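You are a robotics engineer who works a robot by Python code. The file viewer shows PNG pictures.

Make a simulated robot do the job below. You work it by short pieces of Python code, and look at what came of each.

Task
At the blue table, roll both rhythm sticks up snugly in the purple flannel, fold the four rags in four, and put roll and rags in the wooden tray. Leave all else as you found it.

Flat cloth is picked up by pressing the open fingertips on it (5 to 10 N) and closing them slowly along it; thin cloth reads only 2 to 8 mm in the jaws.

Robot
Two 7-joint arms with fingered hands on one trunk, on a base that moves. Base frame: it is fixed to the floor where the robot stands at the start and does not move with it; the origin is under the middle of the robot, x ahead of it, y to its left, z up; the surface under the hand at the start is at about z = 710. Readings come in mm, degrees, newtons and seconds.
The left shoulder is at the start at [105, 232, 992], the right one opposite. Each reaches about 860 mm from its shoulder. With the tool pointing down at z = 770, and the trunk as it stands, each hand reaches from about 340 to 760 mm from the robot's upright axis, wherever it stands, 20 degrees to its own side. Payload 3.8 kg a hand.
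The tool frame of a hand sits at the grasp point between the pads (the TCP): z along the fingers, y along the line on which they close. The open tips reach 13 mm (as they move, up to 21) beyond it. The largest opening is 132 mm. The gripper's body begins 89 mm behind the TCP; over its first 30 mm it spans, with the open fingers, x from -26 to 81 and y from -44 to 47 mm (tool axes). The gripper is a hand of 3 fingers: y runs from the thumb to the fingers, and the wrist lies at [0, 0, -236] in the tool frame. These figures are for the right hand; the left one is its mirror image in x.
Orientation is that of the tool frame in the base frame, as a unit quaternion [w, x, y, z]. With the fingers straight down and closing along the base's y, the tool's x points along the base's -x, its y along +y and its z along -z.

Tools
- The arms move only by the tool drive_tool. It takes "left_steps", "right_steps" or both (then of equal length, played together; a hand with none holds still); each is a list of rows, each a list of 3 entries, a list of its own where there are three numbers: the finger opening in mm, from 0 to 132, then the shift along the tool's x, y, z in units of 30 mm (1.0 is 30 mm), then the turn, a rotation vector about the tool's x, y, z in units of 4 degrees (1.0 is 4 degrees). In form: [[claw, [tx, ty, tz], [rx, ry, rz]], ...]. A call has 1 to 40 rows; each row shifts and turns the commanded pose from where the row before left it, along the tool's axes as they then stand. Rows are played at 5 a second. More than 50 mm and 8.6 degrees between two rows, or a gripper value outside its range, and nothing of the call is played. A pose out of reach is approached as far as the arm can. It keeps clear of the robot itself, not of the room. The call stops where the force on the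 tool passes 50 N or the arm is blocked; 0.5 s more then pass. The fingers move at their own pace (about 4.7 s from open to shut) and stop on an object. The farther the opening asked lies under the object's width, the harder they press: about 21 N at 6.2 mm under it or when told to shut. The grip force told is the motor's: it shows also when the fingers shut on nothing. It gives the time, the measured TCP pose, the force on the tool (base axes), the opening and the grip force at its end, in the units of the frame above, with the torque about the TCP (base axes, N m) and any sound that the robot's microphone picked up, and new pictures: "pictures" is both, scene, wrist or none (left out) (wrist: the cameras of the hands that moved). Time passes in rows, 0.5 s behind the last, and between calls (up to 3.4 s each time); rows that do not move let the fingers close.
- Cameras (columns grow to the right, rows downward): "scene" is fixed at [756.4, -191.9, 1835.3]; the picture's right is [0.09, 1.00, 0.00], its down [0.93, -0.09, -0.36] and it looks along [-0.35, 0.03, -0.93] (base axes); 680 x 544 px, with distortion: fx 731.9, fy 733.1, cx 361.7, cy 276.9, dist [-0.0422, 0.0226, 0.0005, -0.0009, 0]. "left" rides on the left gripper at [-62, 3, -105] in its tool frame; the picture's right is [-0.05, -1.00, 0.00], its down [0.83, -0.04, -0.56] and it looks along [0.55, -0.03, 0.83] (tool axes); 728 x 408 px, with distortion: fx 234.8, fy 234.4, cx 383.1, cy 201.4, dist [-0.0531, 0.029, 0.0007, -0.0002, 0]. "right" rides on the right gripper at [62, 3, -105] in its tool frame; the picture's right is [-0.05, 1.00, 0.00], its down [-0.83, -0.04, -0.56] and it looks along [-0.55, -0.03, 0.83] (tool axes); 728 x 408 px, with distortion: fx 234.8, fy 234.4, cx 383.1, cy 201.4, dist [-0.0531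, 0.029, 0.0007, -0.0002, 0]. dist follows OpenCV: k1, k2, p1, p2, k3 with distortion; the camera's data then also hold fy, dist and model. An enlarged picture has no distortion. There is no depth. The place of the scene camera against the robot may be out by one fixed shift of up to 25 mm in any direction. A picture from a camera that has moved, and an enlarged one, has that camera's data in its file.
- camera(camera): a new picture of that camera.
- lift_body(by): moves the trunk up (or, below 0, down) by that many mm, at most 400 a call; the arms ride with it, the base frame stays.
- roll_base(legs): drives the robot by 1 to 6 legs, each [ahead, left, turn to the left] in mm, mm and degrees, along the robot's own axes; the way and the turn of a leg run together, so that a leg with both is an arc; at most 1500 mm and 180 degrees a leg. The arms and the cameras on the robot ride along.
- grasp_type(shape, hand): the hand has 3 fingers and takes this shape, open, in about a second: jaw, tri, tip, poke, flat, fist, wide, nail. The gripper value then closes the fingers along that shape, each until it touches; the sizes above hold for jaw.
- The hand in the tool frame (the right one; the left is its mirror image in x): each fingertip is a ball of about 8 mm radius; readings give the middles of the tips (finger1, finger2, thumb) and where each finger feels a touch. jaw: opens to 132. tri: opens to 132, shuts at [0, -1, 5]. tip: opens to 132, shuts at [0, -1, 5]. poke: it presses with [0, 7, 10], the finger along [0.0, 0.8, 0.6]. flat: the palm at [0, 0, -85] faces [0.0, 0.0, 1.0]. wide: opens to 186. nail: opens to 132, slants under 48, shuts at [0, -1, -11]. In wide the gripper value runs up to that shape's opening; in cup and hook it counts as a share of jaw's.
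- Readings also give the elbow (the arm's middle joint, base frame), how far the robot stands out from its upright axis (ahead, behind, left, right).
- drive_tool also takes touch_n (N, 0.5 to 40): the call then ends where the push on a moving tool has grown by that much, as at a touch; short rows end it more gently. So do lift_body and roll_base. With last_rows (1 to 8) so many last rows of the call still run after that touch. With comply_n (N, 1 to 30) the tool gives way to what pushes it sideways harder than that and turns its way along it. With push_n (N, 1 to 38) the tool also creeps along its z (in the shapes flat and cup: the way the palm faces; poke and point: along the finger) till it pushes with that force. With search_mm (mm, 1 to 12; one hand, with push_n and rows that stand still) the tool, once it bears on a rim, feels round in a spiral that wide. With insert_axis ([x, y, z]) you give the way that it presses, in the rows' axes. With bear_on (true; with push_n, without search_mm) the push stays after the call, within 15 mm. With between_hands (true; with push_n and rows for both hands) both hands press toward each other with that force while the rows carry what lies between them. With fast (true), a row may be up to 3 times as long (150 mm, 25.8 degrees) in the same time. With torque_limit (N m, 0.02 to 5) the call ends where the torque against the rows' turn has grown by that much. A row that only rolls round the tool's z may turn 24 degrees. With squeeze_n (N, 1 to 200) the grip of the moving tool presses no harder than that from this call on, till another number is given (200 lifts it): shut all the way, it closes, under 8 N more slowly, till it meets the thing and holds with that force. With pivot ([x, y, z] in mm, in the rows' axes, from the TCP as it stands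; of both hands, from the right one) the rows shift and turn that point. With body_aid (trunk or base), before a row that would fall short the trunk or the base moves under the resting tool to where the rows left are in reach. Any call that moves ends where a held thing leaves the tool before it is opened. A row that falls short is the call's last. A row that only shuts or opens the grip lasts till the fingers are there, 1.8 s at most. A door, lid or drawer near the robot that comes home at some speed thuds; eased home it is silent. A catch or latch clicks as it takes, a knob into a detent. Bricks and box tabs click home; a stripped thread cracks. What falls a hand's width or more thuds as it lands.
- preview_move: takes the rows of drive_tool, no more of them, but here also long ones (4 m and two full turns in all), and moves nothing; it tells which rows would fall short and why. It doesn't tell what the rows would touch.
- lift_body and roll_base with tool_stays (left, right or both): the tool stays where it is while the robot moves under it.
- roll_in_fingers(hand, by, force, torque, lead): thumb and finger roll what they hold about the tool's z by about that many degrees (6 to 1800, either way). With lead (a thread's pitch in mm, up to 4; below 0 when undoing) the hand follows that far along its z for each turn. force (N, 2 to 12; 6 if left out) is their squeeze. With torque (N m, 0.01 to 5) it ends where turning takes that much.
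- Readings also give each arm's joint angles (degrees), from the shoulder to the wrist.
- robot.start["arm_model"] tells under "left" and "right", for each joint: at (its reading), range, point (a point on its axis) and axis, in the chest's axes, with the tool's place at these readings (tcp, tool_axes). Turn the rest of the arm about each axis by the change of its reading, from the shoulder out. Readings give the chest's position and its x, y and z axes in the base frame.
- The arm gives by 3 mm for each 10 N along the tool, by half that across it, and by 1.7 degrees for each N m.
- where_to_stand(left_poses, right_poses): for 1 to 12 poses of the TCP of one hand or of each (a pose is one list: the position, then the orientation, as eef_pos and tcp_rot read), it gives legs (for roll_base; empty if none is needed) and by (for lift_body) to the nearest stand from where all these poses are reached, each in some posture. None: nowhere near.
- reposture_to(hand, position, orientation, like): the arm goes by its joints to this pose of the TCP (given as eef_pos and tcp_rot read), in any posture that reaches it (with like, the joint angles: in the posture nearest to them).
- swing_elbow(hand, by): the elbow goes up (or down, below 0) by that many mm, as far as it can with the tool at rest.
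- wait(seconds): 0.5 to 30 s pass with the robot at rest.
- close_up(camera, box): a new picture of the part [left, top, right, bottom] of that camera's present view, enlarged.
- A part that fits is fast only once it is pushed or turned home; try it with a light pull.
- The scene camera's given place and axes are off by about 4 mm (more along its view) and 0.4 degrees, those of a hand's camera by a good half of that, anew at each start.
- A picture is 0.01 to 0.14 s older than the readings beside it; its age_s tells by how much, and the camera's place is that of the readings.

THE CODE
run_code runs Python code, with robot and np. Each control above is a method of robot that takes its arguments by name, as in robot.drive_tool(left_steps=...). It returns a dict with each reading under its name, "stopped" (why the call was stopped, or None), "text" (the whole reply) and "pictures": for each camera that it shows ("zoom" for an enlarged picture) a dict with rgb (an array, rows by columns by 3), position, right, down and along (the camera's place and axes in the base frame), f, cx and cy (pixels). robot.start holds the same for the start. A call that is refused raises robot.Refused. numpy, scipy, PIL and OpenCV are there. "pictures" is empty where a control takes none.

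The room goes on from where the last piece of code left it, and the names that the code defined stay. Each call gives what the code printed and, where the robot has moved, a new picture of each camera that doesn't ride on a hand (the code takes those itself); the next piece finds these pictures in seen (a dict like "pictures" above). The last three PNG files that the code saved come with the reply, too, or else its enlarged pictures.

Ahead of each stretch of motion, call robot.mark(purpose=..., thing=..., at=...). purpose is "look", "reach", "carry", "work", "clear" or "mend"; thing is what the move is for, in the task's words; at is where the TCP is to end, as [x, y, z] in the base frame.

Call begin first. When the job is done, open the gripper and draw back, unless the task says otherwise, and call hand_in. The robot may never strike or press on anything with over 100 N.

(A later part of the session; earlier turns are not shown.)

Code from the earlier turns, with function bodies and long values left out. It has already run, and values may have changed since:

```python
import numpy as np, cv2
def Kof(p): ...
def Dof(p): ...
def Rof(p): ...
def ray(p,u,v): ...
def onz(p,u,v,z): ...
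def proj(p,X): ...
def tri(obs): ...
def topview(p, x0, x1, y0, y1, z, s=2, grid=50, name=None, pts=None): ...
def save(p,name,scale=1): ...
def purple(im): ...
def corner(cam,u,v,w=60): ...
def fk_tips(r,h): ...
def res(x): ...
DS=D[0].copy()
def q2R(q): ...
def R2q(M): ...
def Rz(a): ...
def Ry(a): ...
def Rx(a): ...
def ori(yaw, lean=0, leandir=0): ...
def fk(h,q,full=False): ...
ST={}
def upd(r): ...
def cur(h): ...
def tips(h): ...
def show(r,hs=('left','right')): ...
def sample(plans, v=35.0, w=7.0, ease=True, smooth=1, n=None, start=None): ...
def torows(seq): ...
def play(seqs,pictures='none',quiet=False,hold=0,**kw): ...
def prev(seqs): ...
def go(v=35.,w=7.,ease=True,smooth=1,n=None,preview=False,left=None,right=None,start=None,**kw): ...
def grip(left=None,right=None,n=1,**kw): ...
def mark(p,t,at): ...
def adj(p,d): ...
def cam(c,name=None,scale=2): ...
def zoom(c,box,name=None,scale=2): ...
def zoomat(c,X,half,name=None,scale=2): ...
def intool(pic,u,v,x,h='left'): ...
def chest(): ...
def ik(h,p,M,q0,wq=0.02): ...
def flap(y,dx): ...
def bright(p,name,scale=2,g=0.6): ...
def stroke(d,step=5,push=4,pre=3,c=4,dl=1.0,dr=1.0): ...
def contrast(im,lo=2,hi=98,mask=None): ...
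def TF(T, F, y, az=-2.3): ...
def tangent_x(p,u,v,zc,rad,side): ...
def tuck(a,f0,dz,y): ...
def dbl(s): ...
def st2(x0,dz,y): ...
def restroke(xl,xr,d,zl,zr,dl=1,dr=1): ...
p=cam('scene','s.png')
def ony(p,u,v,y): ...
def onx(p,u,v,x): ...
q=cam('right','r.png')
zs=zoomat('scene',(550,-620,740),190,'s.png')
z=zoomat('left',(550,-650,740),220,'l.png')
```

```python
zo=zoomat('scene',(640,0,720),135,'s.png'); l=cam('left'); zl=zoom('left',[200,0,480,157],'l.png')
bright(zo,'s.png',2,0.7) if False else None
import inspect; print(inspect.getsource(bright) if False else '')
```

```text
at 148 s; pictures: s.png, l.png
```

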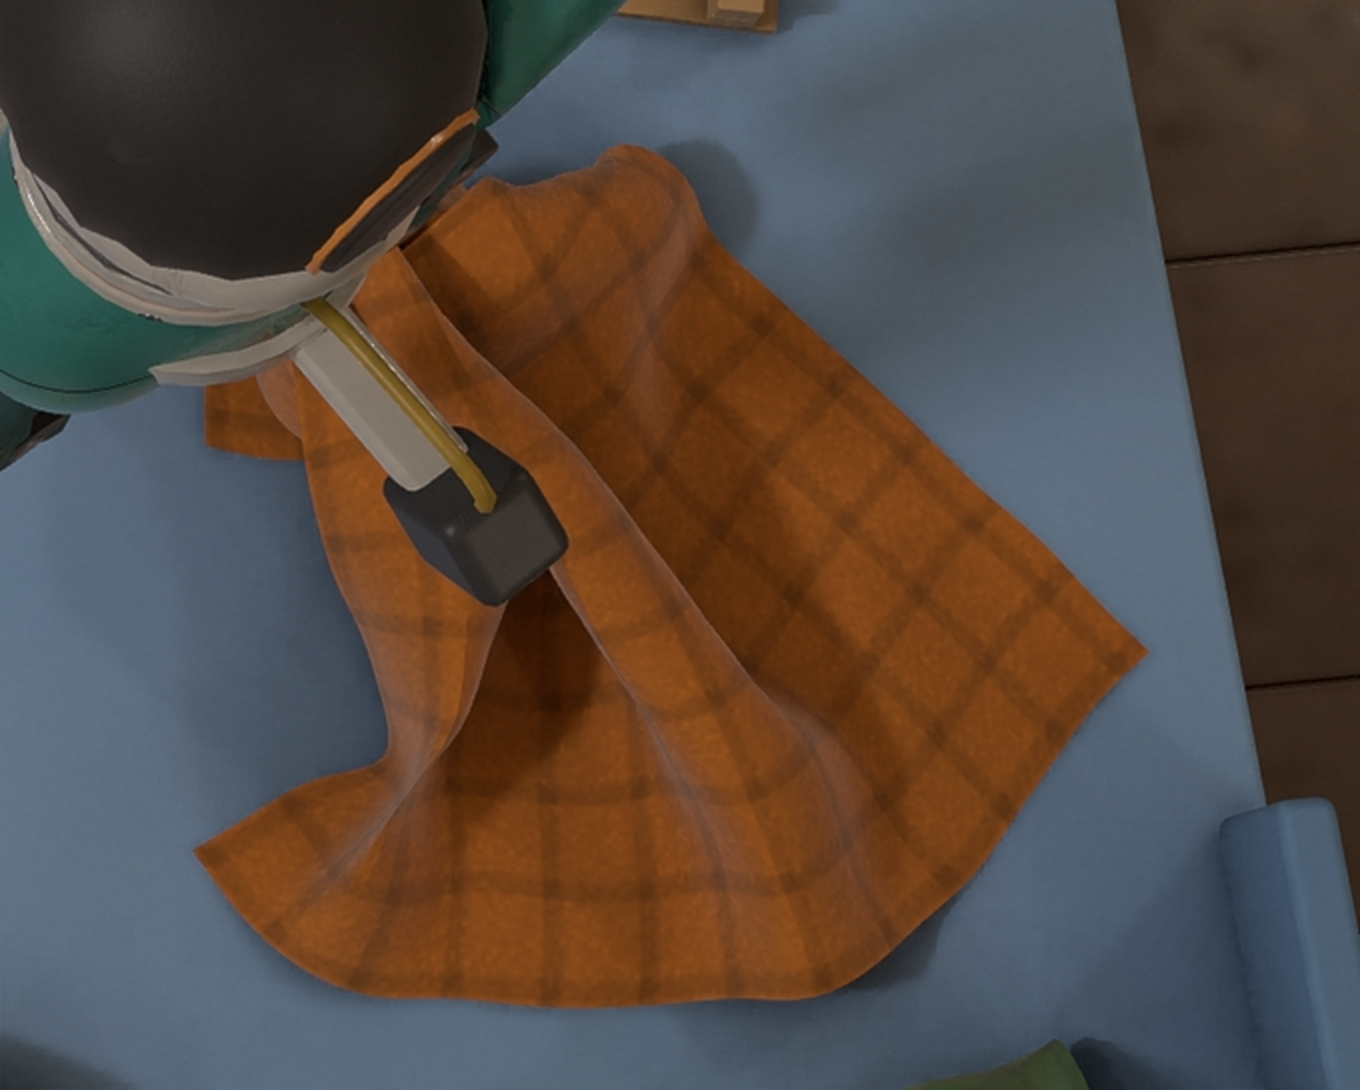

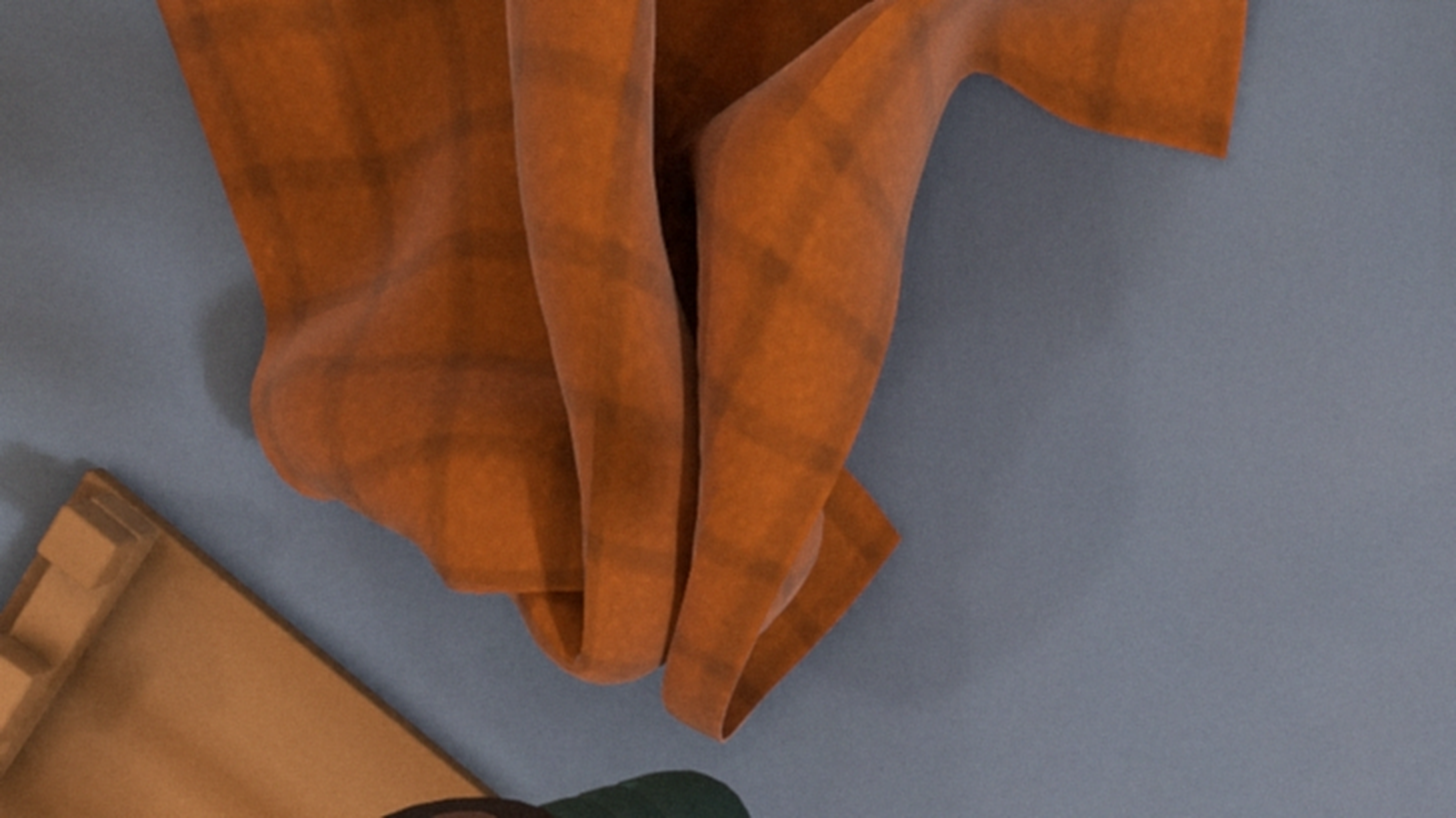

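```python
E=[(1148,655),(1085,725),(1010,825),(960,890),(895,945),(830,992),(735,1000),(645,1006),(545,1006),(450,1000),(355,993),(270,945),(197,850)]
P=np.array([onz(zo,u/2,v/2,711) for u,v in E]); print(P.round(0)); print('len',np.linalg.norm(np.diff(P,axis=0),axis=1).sum())
G=[(1113,662),(1048,590),(975,523),(905,455),(832,390),(762,322)]
P=np.array([onz(zo,u/2,v/2,711) for u,v in G]); print(np.linalg.norm(np.diff(P,axis=0),axis=1))
G=[(1048,590),(985,660),(935,738),(888,802)]
P=np.array([onz(zo,u/2,v/2,711) for u,v in G]); print(np.linalg.norm(np.diff(P,axis=0),axis=1))
for nm,uv,zz in [('right floor',(1048,300),717.5),('right floor',(1165,10),717.5),('near floor',(880,630),717.5),('near right floor',(945,630),717.5),('left floor',(10,140),717.5),('left floor',(295,450),717.5),('rim r',(1165,400),755),('rim r',(1425,10),755),('rim near',(965,738),755),('roll l',(550,5),730),('roll r',(893,5),730)]:
    print(nm,onz(q,uv[0]/2,uv[1]/2,zz).round(0))
for nm,uv,zz in [('roll l',(397,135),730),('roll l',(398,1025),730),('roll r',(182,150),735),('roll r',(155,1050),735),('left rim in',(785,500),758),('right floor',(58,230),717.5)]:
    print(nm,onz(zs,uv[0]/2,uv[1]/2,zz).round(0))
```

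```text
[[ 670.   92.  711.]
 [ 682.   77.  711.]
 [ 699.   58.  711.]
 [ 710.   46.  711.]
 [ 719.   31.  711.]
 [ 727.   17.  711.]
 [ 726.   -2.  711.]
 [ 726.  -20.  711.]
 [ 724.  -39.  711.]
 [ 720.  -58.  711.]
 [ 717.  -76.  711.]
 [ 707.  -92.  711.]
 [ 687. -104.  711.]]
len 229.7000010302597
[18.41025115 19.02145147 18.886951   19.10185605 19.22517664]
[19.46034094 18.8279568  16.04950623]
right floor [ 552. -747.  718.]
right floor [ 612. -753.  718.]
near floor [ 392. -715.  718.]
near right floor [ 390. -746.  718.]
left floor [ 598. -510.  718.]
left floor [ 510. -509.  718.]
rim r [ 544. -756.  755.]
rim r [ 605. -760.  755.]
rim near [ 372. -746.  755.]
roll l [ 618. -635.  730.]
roll r [ 615. -696.  730.]
roll l [ 422. -617.  730.]
roll l [ 675. -608.  730.]
roll r [ 422. -679.  735.]
roll r [ 675. -672.  735.]
left rim in [ 548. -494.  758.]
right floor [ 438. -722.  718.]
at 148 s; pictures: none, as the robot has not moved
```

```python
mark('mend','flannel roll',[424,-338,726])
wp=[((540,-655,765),ori(270),0,14),((540,-635,825),ori(268),0,25),((520,-520,842),ori(235),0,32),((478,-365,835),ori(186),0,32),((470,-338,778),ori(180),0,22),((448,-338,754),None,0,12),((430,-338,738),None,0,10),((424,-338,731),None,0,8)]
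go(right=wp,preview=True)
```

```text
preview: every row is in reach
right fingertips at the last pose, as now bent (base frame): [[399.0, -350.0, 725.0], [399.0, -326.0, 724.0], [457.0, -338.0, 727.0]]
at 148 s; pictures: scene
```

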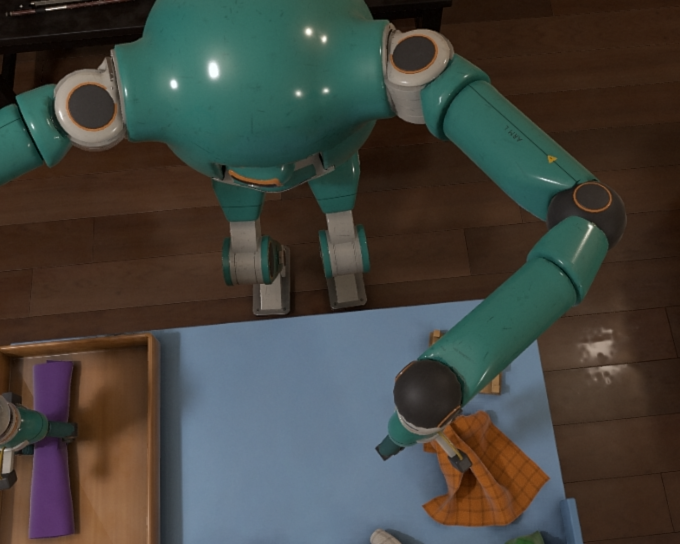

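```python
wp=[((540,-655,765),ori(270),0,14),((540,-635,828),ori(268),0,25),((520,-515,845),ori(235),0,32),((476,-345,836),ori(183),0,32),((470,-336,778),ori(180),0,22),((448,-336,754),None,0,12),((430,-336,738),None,0,10),((424,-336,731),None,0,8)]
r=go(right=wp,squeeze_n=7)
if not r['stopped']: r=go(right=[((423,-336,720),None,0,3)],touch_n=2.5,ease=False,squeeze_n=7)
q=cam('right','r.png'); zs=zoomat('scene',(440,-336,730),190,'s.png')
```

```text
t 154.3 stopped: None
  right [ 424.7 -335.9  730.6] yaw -179.9 z [ 0.  0. -1.] F [0.1, -0.2, -0.7] gap 40.6 gf 6.5 q [114, 52, -74, 124, -93, 88, 97]
  | right joints allow a turn about the tool's z of: [70.0, -270.0]
t 155.5 stopped: stopped in row 4 (right hand): the force on the tool changed by as much as was asked; the commanded pose now lies on the row's line, as far along as the tool got
  right [ 424.5 -335.9  726.5] yaw -179.9 z [ 0.  0. -1.] F [-0.4, -0.1, 0.5] gap 40.6 gf 6.9 q [113, 52, -75, 124, -93, 88, 97]
  | right joints allow a turn about the tool's z of: [70.0, -270.0]
  | stopped in row 4 (right hand): the force on the tool changed by as much as was asked; the commanded pose now lies on the row's line, as far along as the tool got
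  err right [1.5 0.1 6.5] 0.0
at 156 s; pictures: scene, r.png, s.png
```

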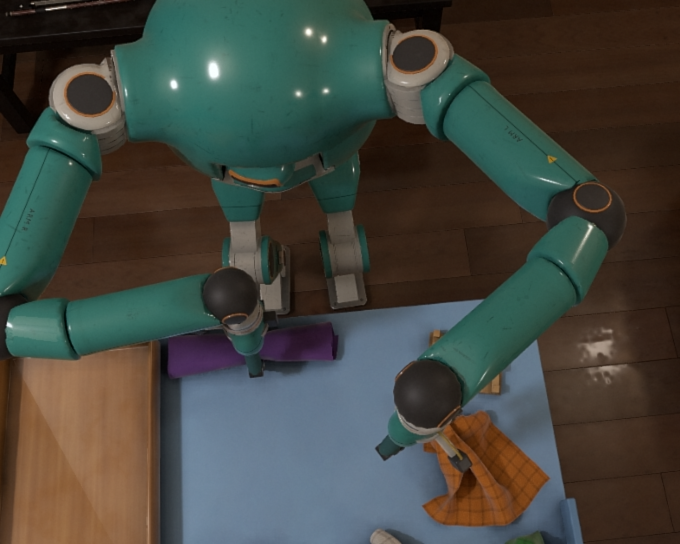

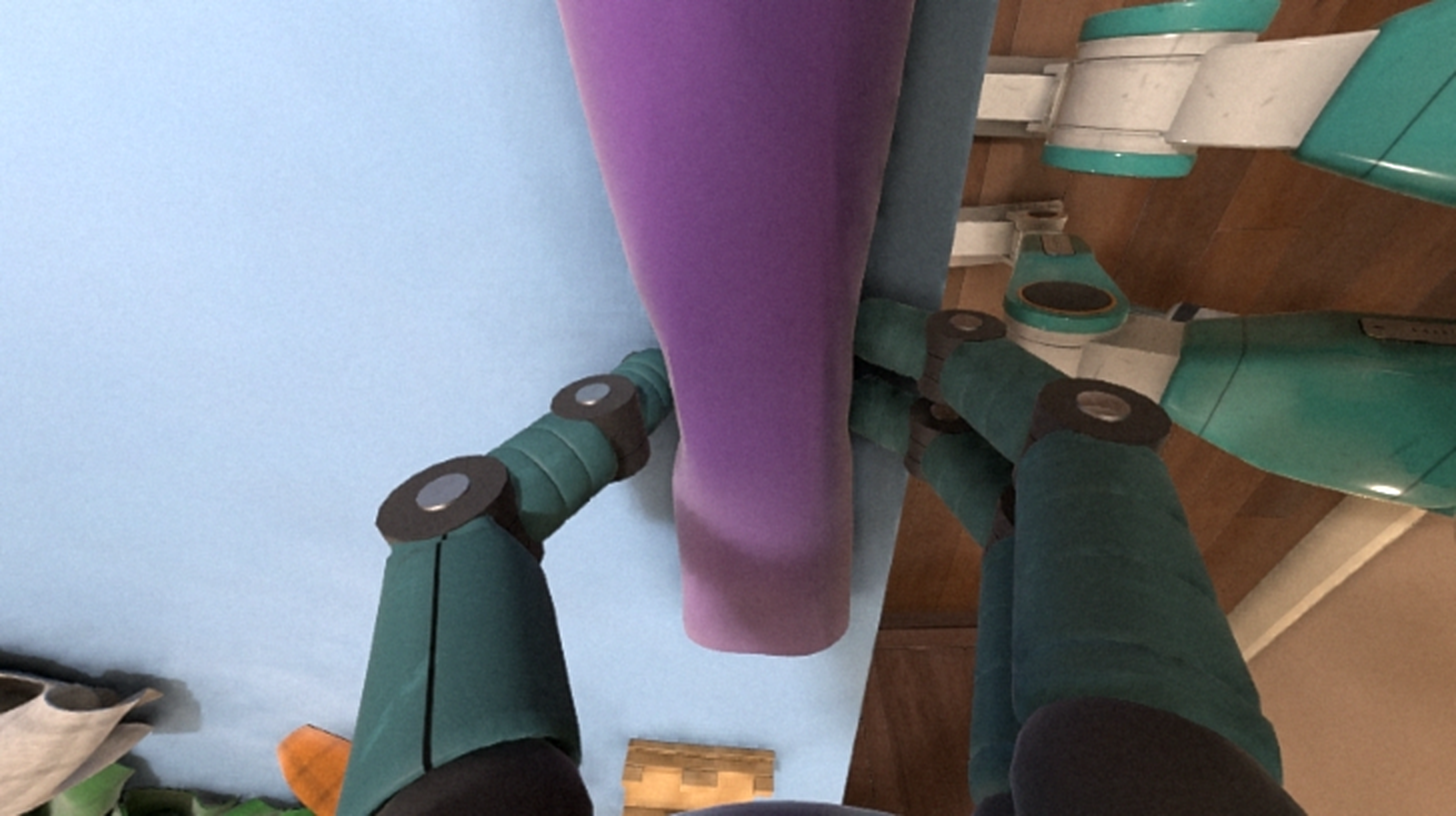

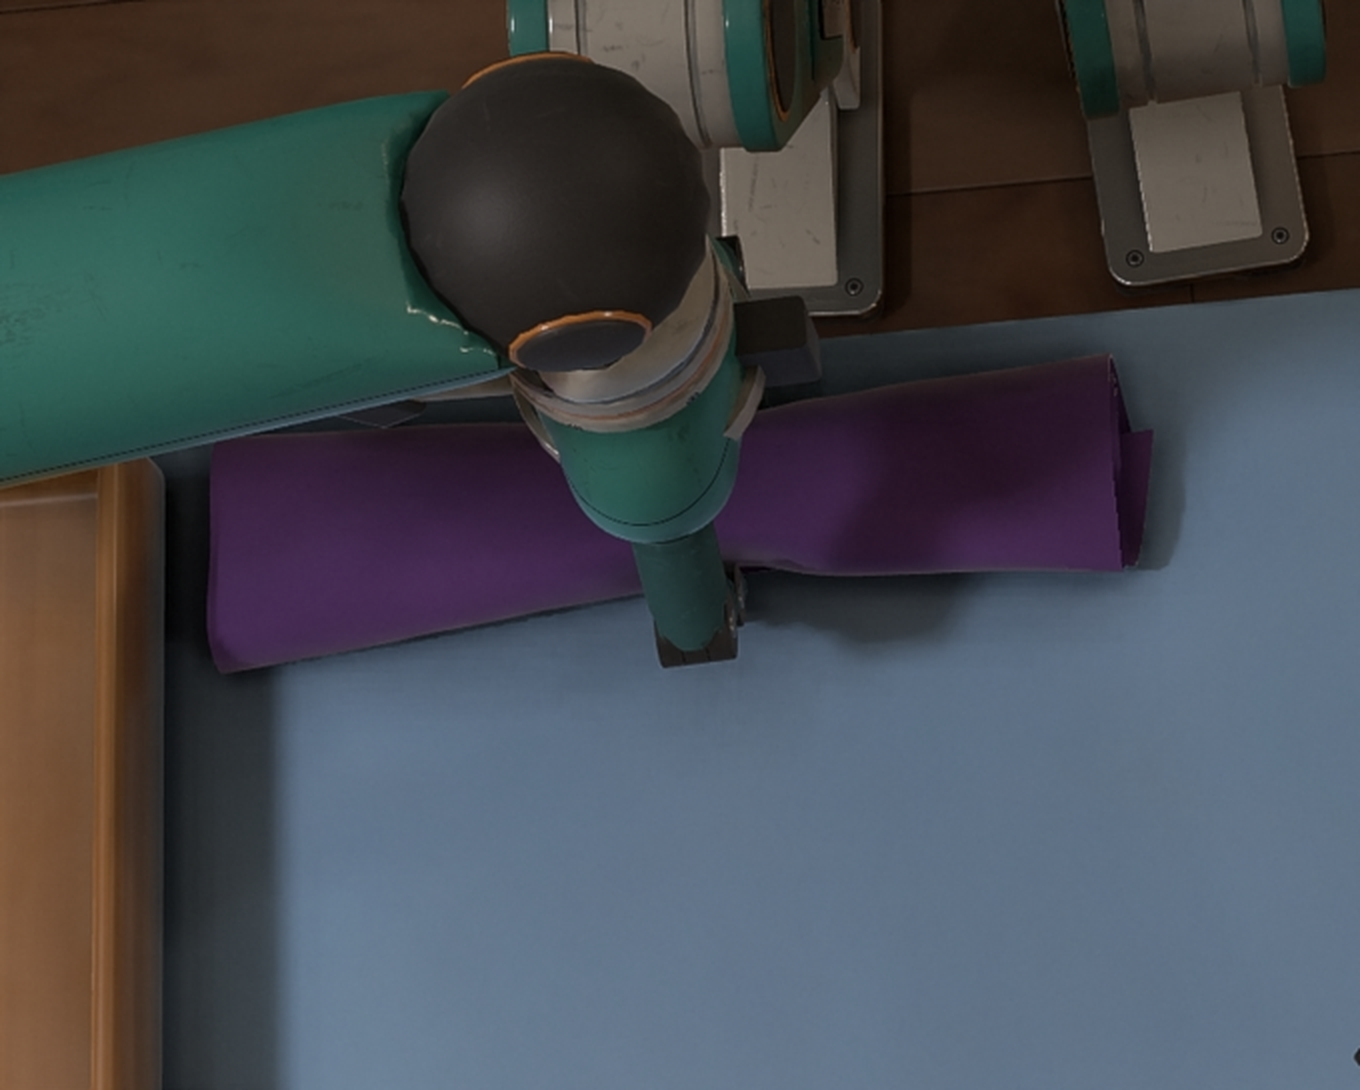

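```python
mark('clear','flannel roll',[470,-325,820])
r=grip(right=62)
r=go(right=[((424,-336,775),ori(180),62,20),((470,-325,820),ori(205),40,30)])
print([(j['range']) for j in robot.start['arm_model']['right']['joints']] if 'joints' in robot.start['arm_model']['right'] else robot.start['arm_model']['right'])
zs=zoomat('scene',(430,-336,730),170,'s.png'); zl=zoomat('left',(425,-220,725),70,'l.png')
```

```text
t 156.5 stopped: None
  right [ 424.7 -335.9  726.4] yaw -179.9 z [ 0.  0. -1.] F [-0.3, -0.5, 0.1] gap 61.6 gf 0.1 q [113, 52, -75, 124, -93, 88, 97]
  | left_mean force: [-0.18, -0.45, -0.04]
  | right_mean force: [-0.32, -0.22, 0.21]
  | right joints allow a turn about the tool's z of: [70.0, -270.0]
t 158.6 stopped: None
  right [ 469.3 -325.1  819.8] yaw -155.3 z [-0. -0. -1.] F [-0.3, -0.3, 0.1] gap 39.6 gf 0.1 q [121, 51, -67, 112, -82, 97, 64]
  | right joints allow a turn about the tool's z of: [110.0, -230.0]
{'at': [-51.56, 106.05, 115.62, 118.13, 117.32, -107.5, -44.79], 'range': [[-66.0, 170.0], [-23.0, 147.0], [-147.0, 147.0], [2.0, 144.0], [-164.0, 164.0], [-115.0, 115.0], [-172.0, 172.0]], 'point': [[20.0, -173.9, 0.0], [4.0, -240.6, 7.4], [2.5, -333.4, 34.8], [12.0, -542.4, 124.4], [55.1, -500.0, 203.7], [134.6, -364.2, 330.9], [165.4, -364.1, 285.3]], 'axis': [[0.0, -0.9553, 0.2955], [-0.6216, 0.2315, 0.7483], [-0.0155, -0.9588, 0.2837], [-0.8992, 0.1375, 0.4154], [0.393, 0.6713, 0.6284], [0.5837, -0.7102, 0.3937], [0.5596, 0.0004, -0.8288]], 'slides': [False, False, False, False, False, False, False], 'tcp': [266.8, -364.1, 135.0], 'tool_axes': [[-0.8288, 0.008, -0.5595], [0.0064, 1.0, 0.0048], [0.5596, 0.0004, -0.8288]]}
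at 159 s; pictures: scene, s.png, l.png
```

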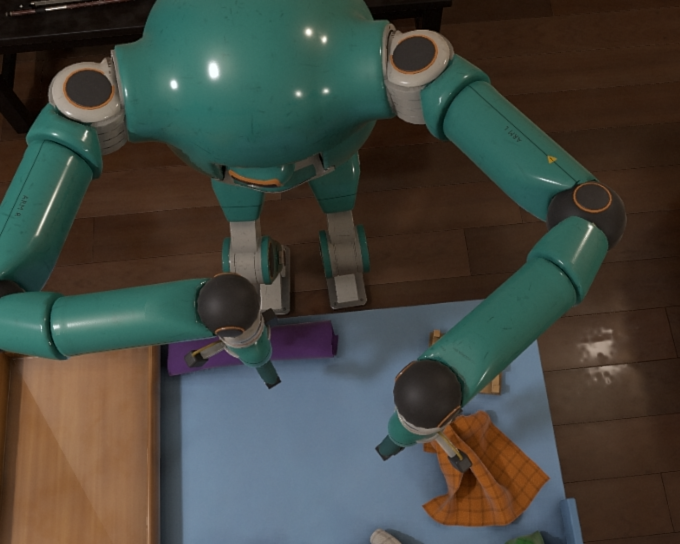

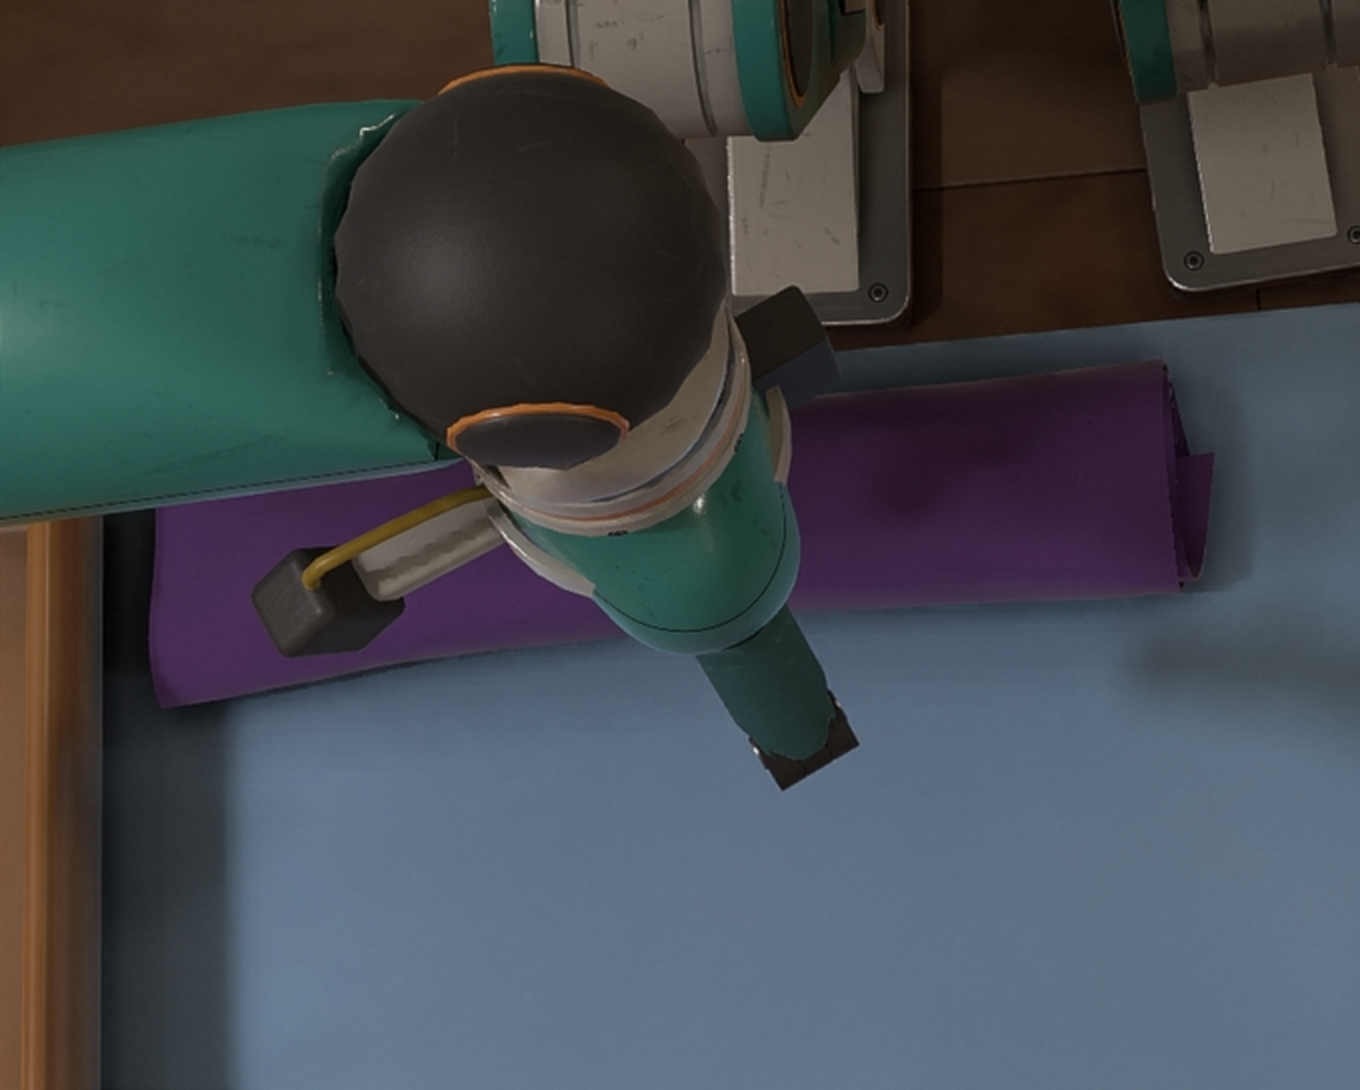

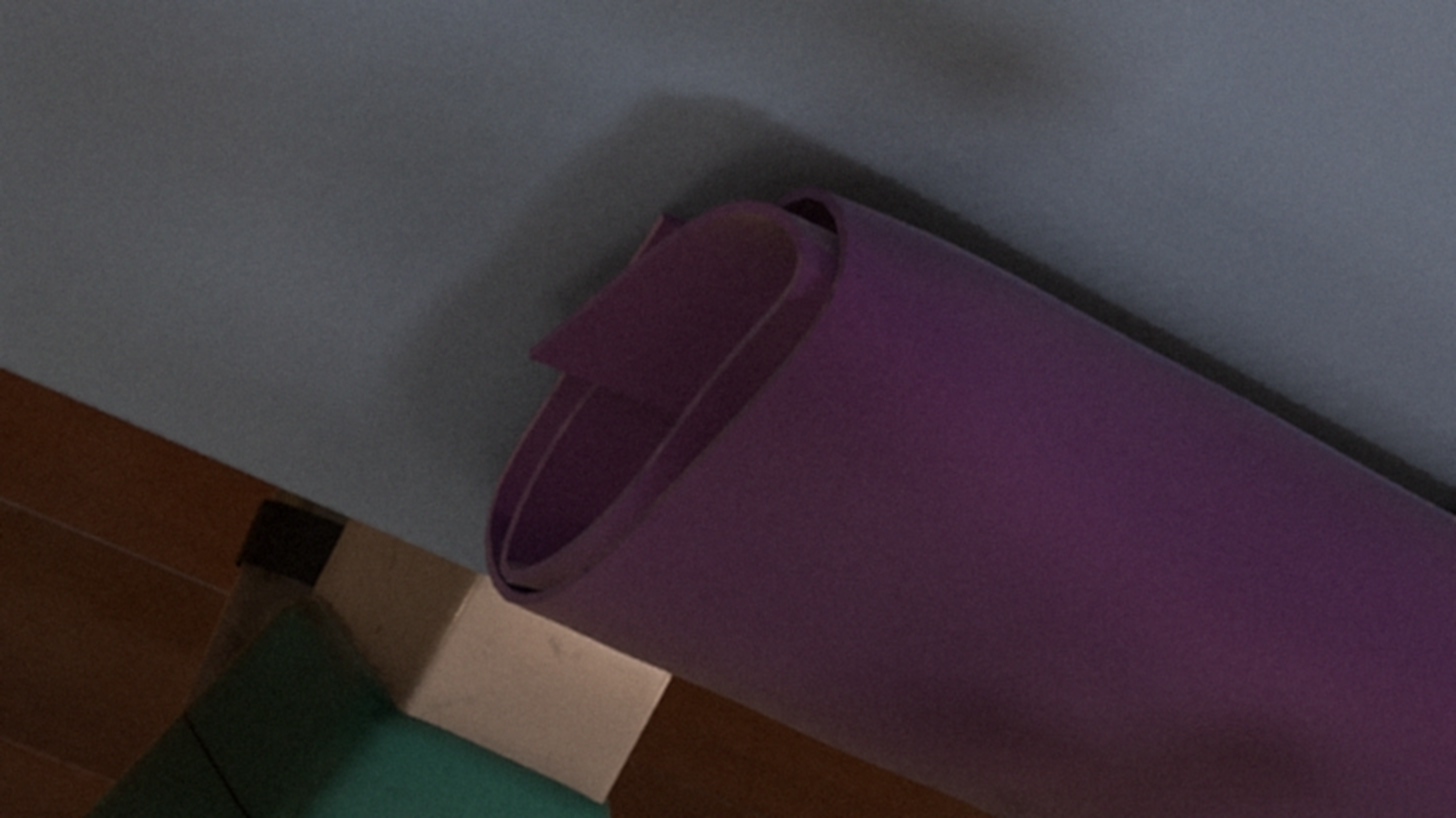

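```python
mark('reach','orange rag',[690,-100,800])
r=upd(robot.roll_base(legs=[[85,30,0]])); show(r); print(ST['robot x, y, heading'],ST['chest position'])
A=np.array([670,92.]); B=np.array([687,-104.])
L=[((668,78,800),ori(87),33)]; Rr=[((690,-98,800),ori(252),33)]
go(left=L,right=Rr,preview=True)
```

```text
t 160.0 stopped: None
  left [683.8 -79.4 848.2] yaw 120.3 z [ 0.  0. -1.] F [0.1, -0.4, 0.0] gap 39.0 gf 0.0 q [126, 64, -76, 89, -79, 95, -6]
  right [ 553.9 -294.1  819.6] yaw -155.3 z [-0. -0. -1.] F [-0.2, -0.6, 0.0] gap 40.3 gf 0.0 q [121, 51, -67, 112, -82, 97, 64]
[105.1, -248.7, 0.2] [166.8, -251.8, 982.7]
preview: every row is in reach
left fingertips at the last pose, as now bent (base frame): [[681.0, 105.0, 796.0], [657.0, 106.0, 796.0], [666.0, 49.0, 797.0]]
right fingertips at the last pose, as now bent (base frame): [[692.0, -128.0, 795.0], [669.0, -121.0, 795.0], [698.0, -70.0, 796.0]]
at 160 s; pictures: scene
```

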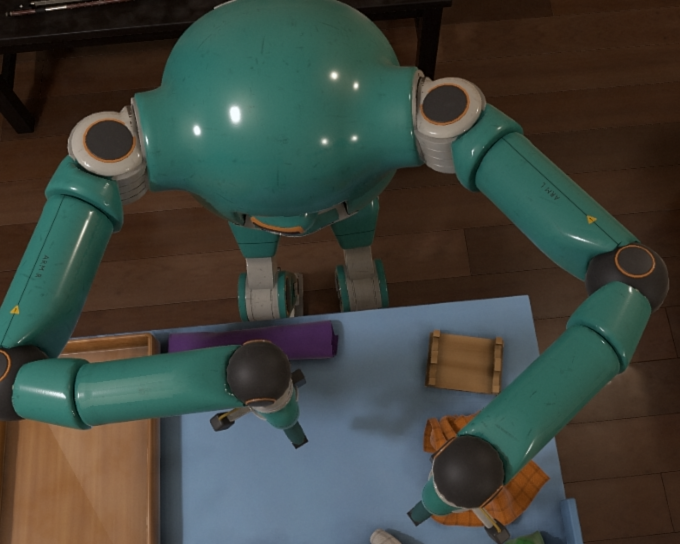

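```python
L0=cam('left'); R0=cam('right')
mark('reach','orange rag',[668,78,725])
r=go(left=[((664,74,775),ori(87),33)],right=[((692,-88,775),ori(252),33)],v=32)
L1=cam('left','l.png'); R1=cam('right','r.png'); zo=zoomat('scene',(660,0,720),150,'s.png')
```

```text
t 162.2 stopped: None
  left [663.6  73.9 775.7] yaw 87.1 z [ 0. -0. -1.] F [-0.3, -0.7, -0.1] gap 31.8 gf 0.0 q [111, 84, -74, 96, -83, 87, -55]
  right [690.9 -88.4 774.8] yaw -108.1 z [-0. -0. -1.] F [-0.1, -0.4, -0.2] gap 32.8 gf 0.1 q [132, -3, -73, 18, -91, 92, -22]
  | left joints allow a turn about the tool's z of: [110.0, -220.0]
  | right joints allow a turn about the tool's z of: [200.0, -150.0]
at 162 s; pictures: scene, l.png, r.png, s.png
```

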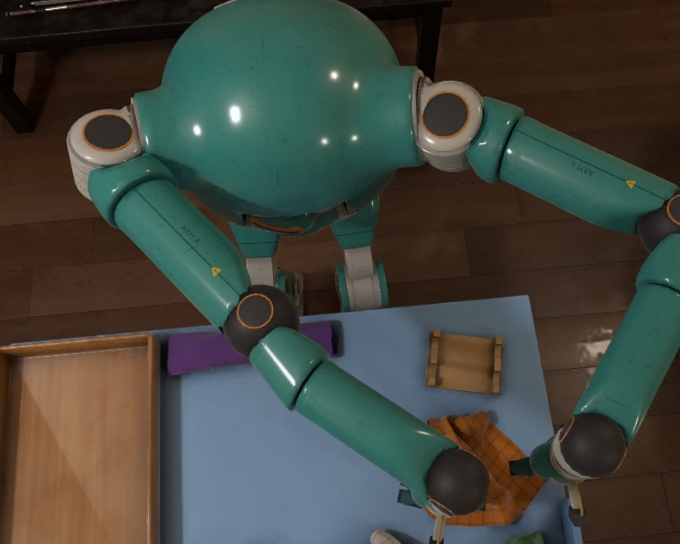

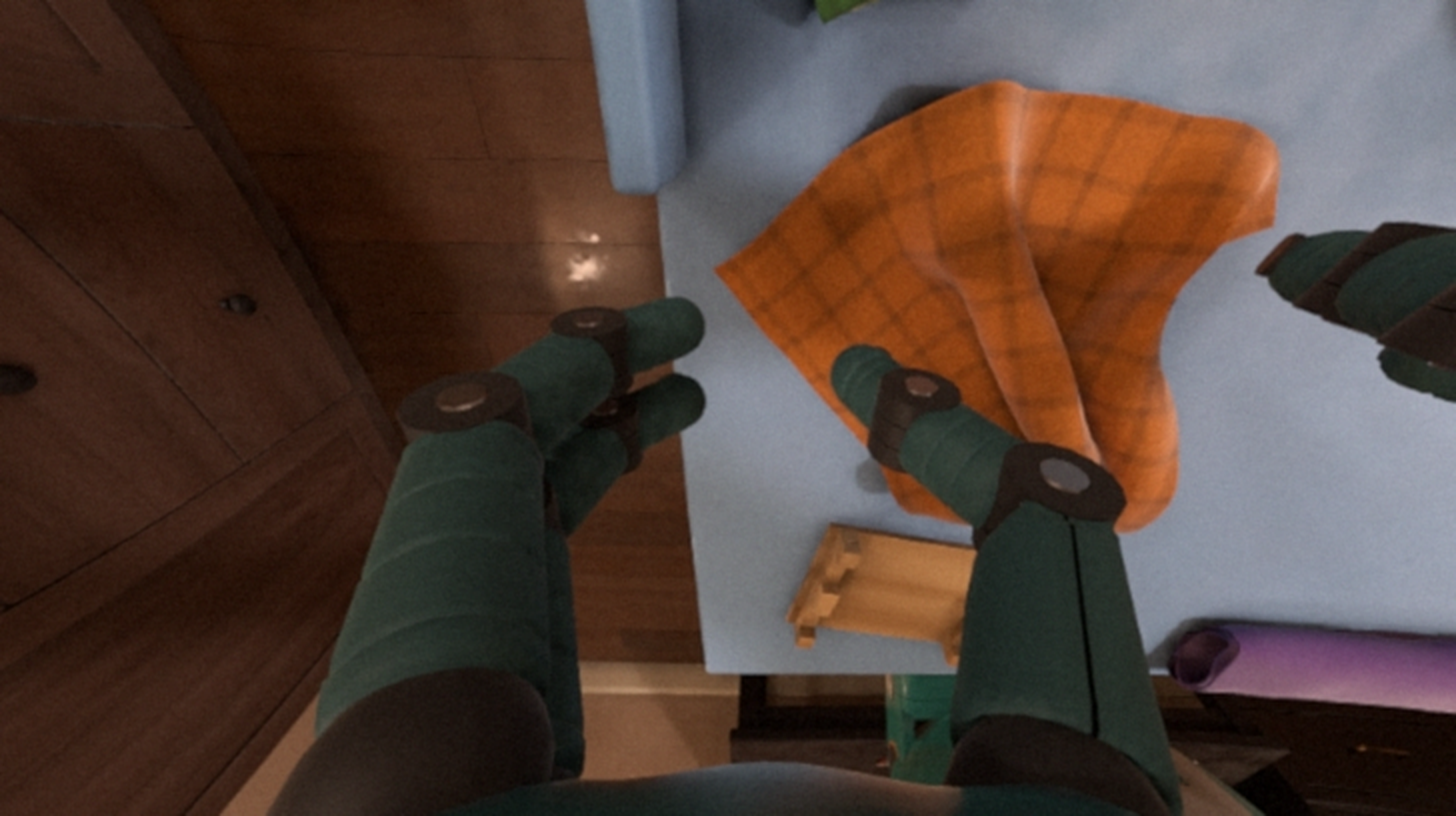

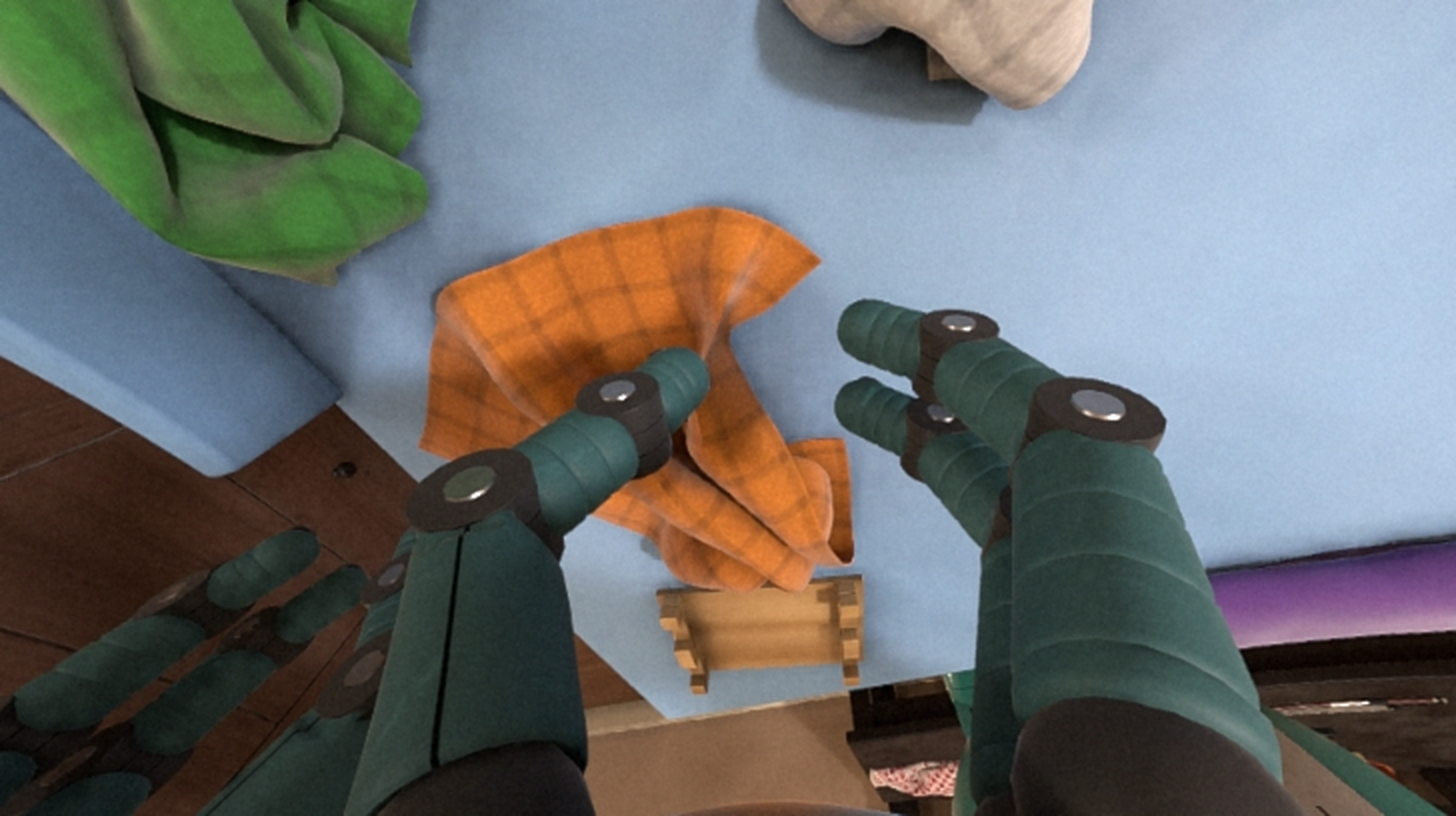

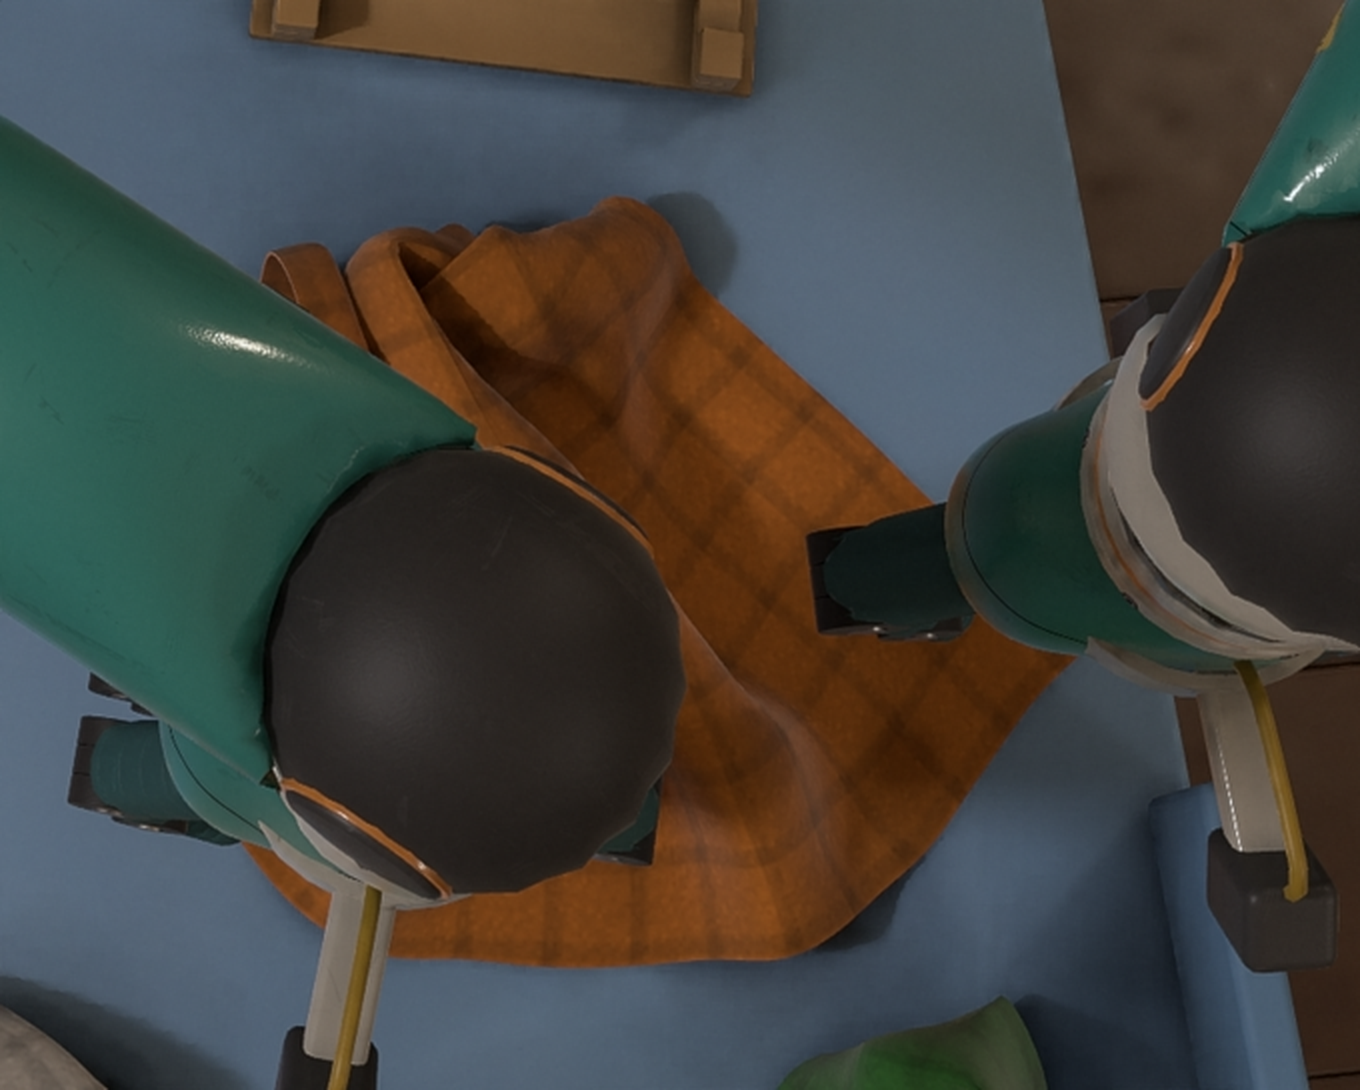

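```python
print('A left cam',onz(L1,716/2,270/2,710), 'tri',tri([(L1,716/2,270/2),(R1,420/2,447/2)]))
print('B right cam',onz(R1,820/2,262/2,711),'tri',tri([(L1,1274/2,226/2),(R1,820/2,262/2)]))
print('B notch',tri([(L1,1225/2,242/2),(R1,732/2,328/2)]))
print('table edge',onz(L1,665/2,270/2,708.5),'upstand',onz(L1,657/2,195/2,708.5),onz(L1,686/2,160/2,708.5))
zr=zoomat('right',(690,-88,715),60,'r.png'); zl=zoomat('left',(690,-88,715),60,'l.png')
```

```text
A left cam [671.95774072  92.12647356 710.        ] tri (array([674.9233696 ,  92.49243413, 708.26050685]), [3.4, 3.4])
B right cam [ 694.25459844 -110.66365119  711.        ] tri (array([ 689.63406851, -110.89916735,  704.2403747 ]), [2.3, 2.3])
B notch (array([688.1197409 , -74.88900341, 727.57739786]), [0.4, 0.4])
table edge [671.55753845 111.27719294 708.5       ] upstand [697.81168749 111.06185884 708.5       ] [708.65377963 100.14175106 708.5       ]
at 162 s; pictures: r.png, l.png
```

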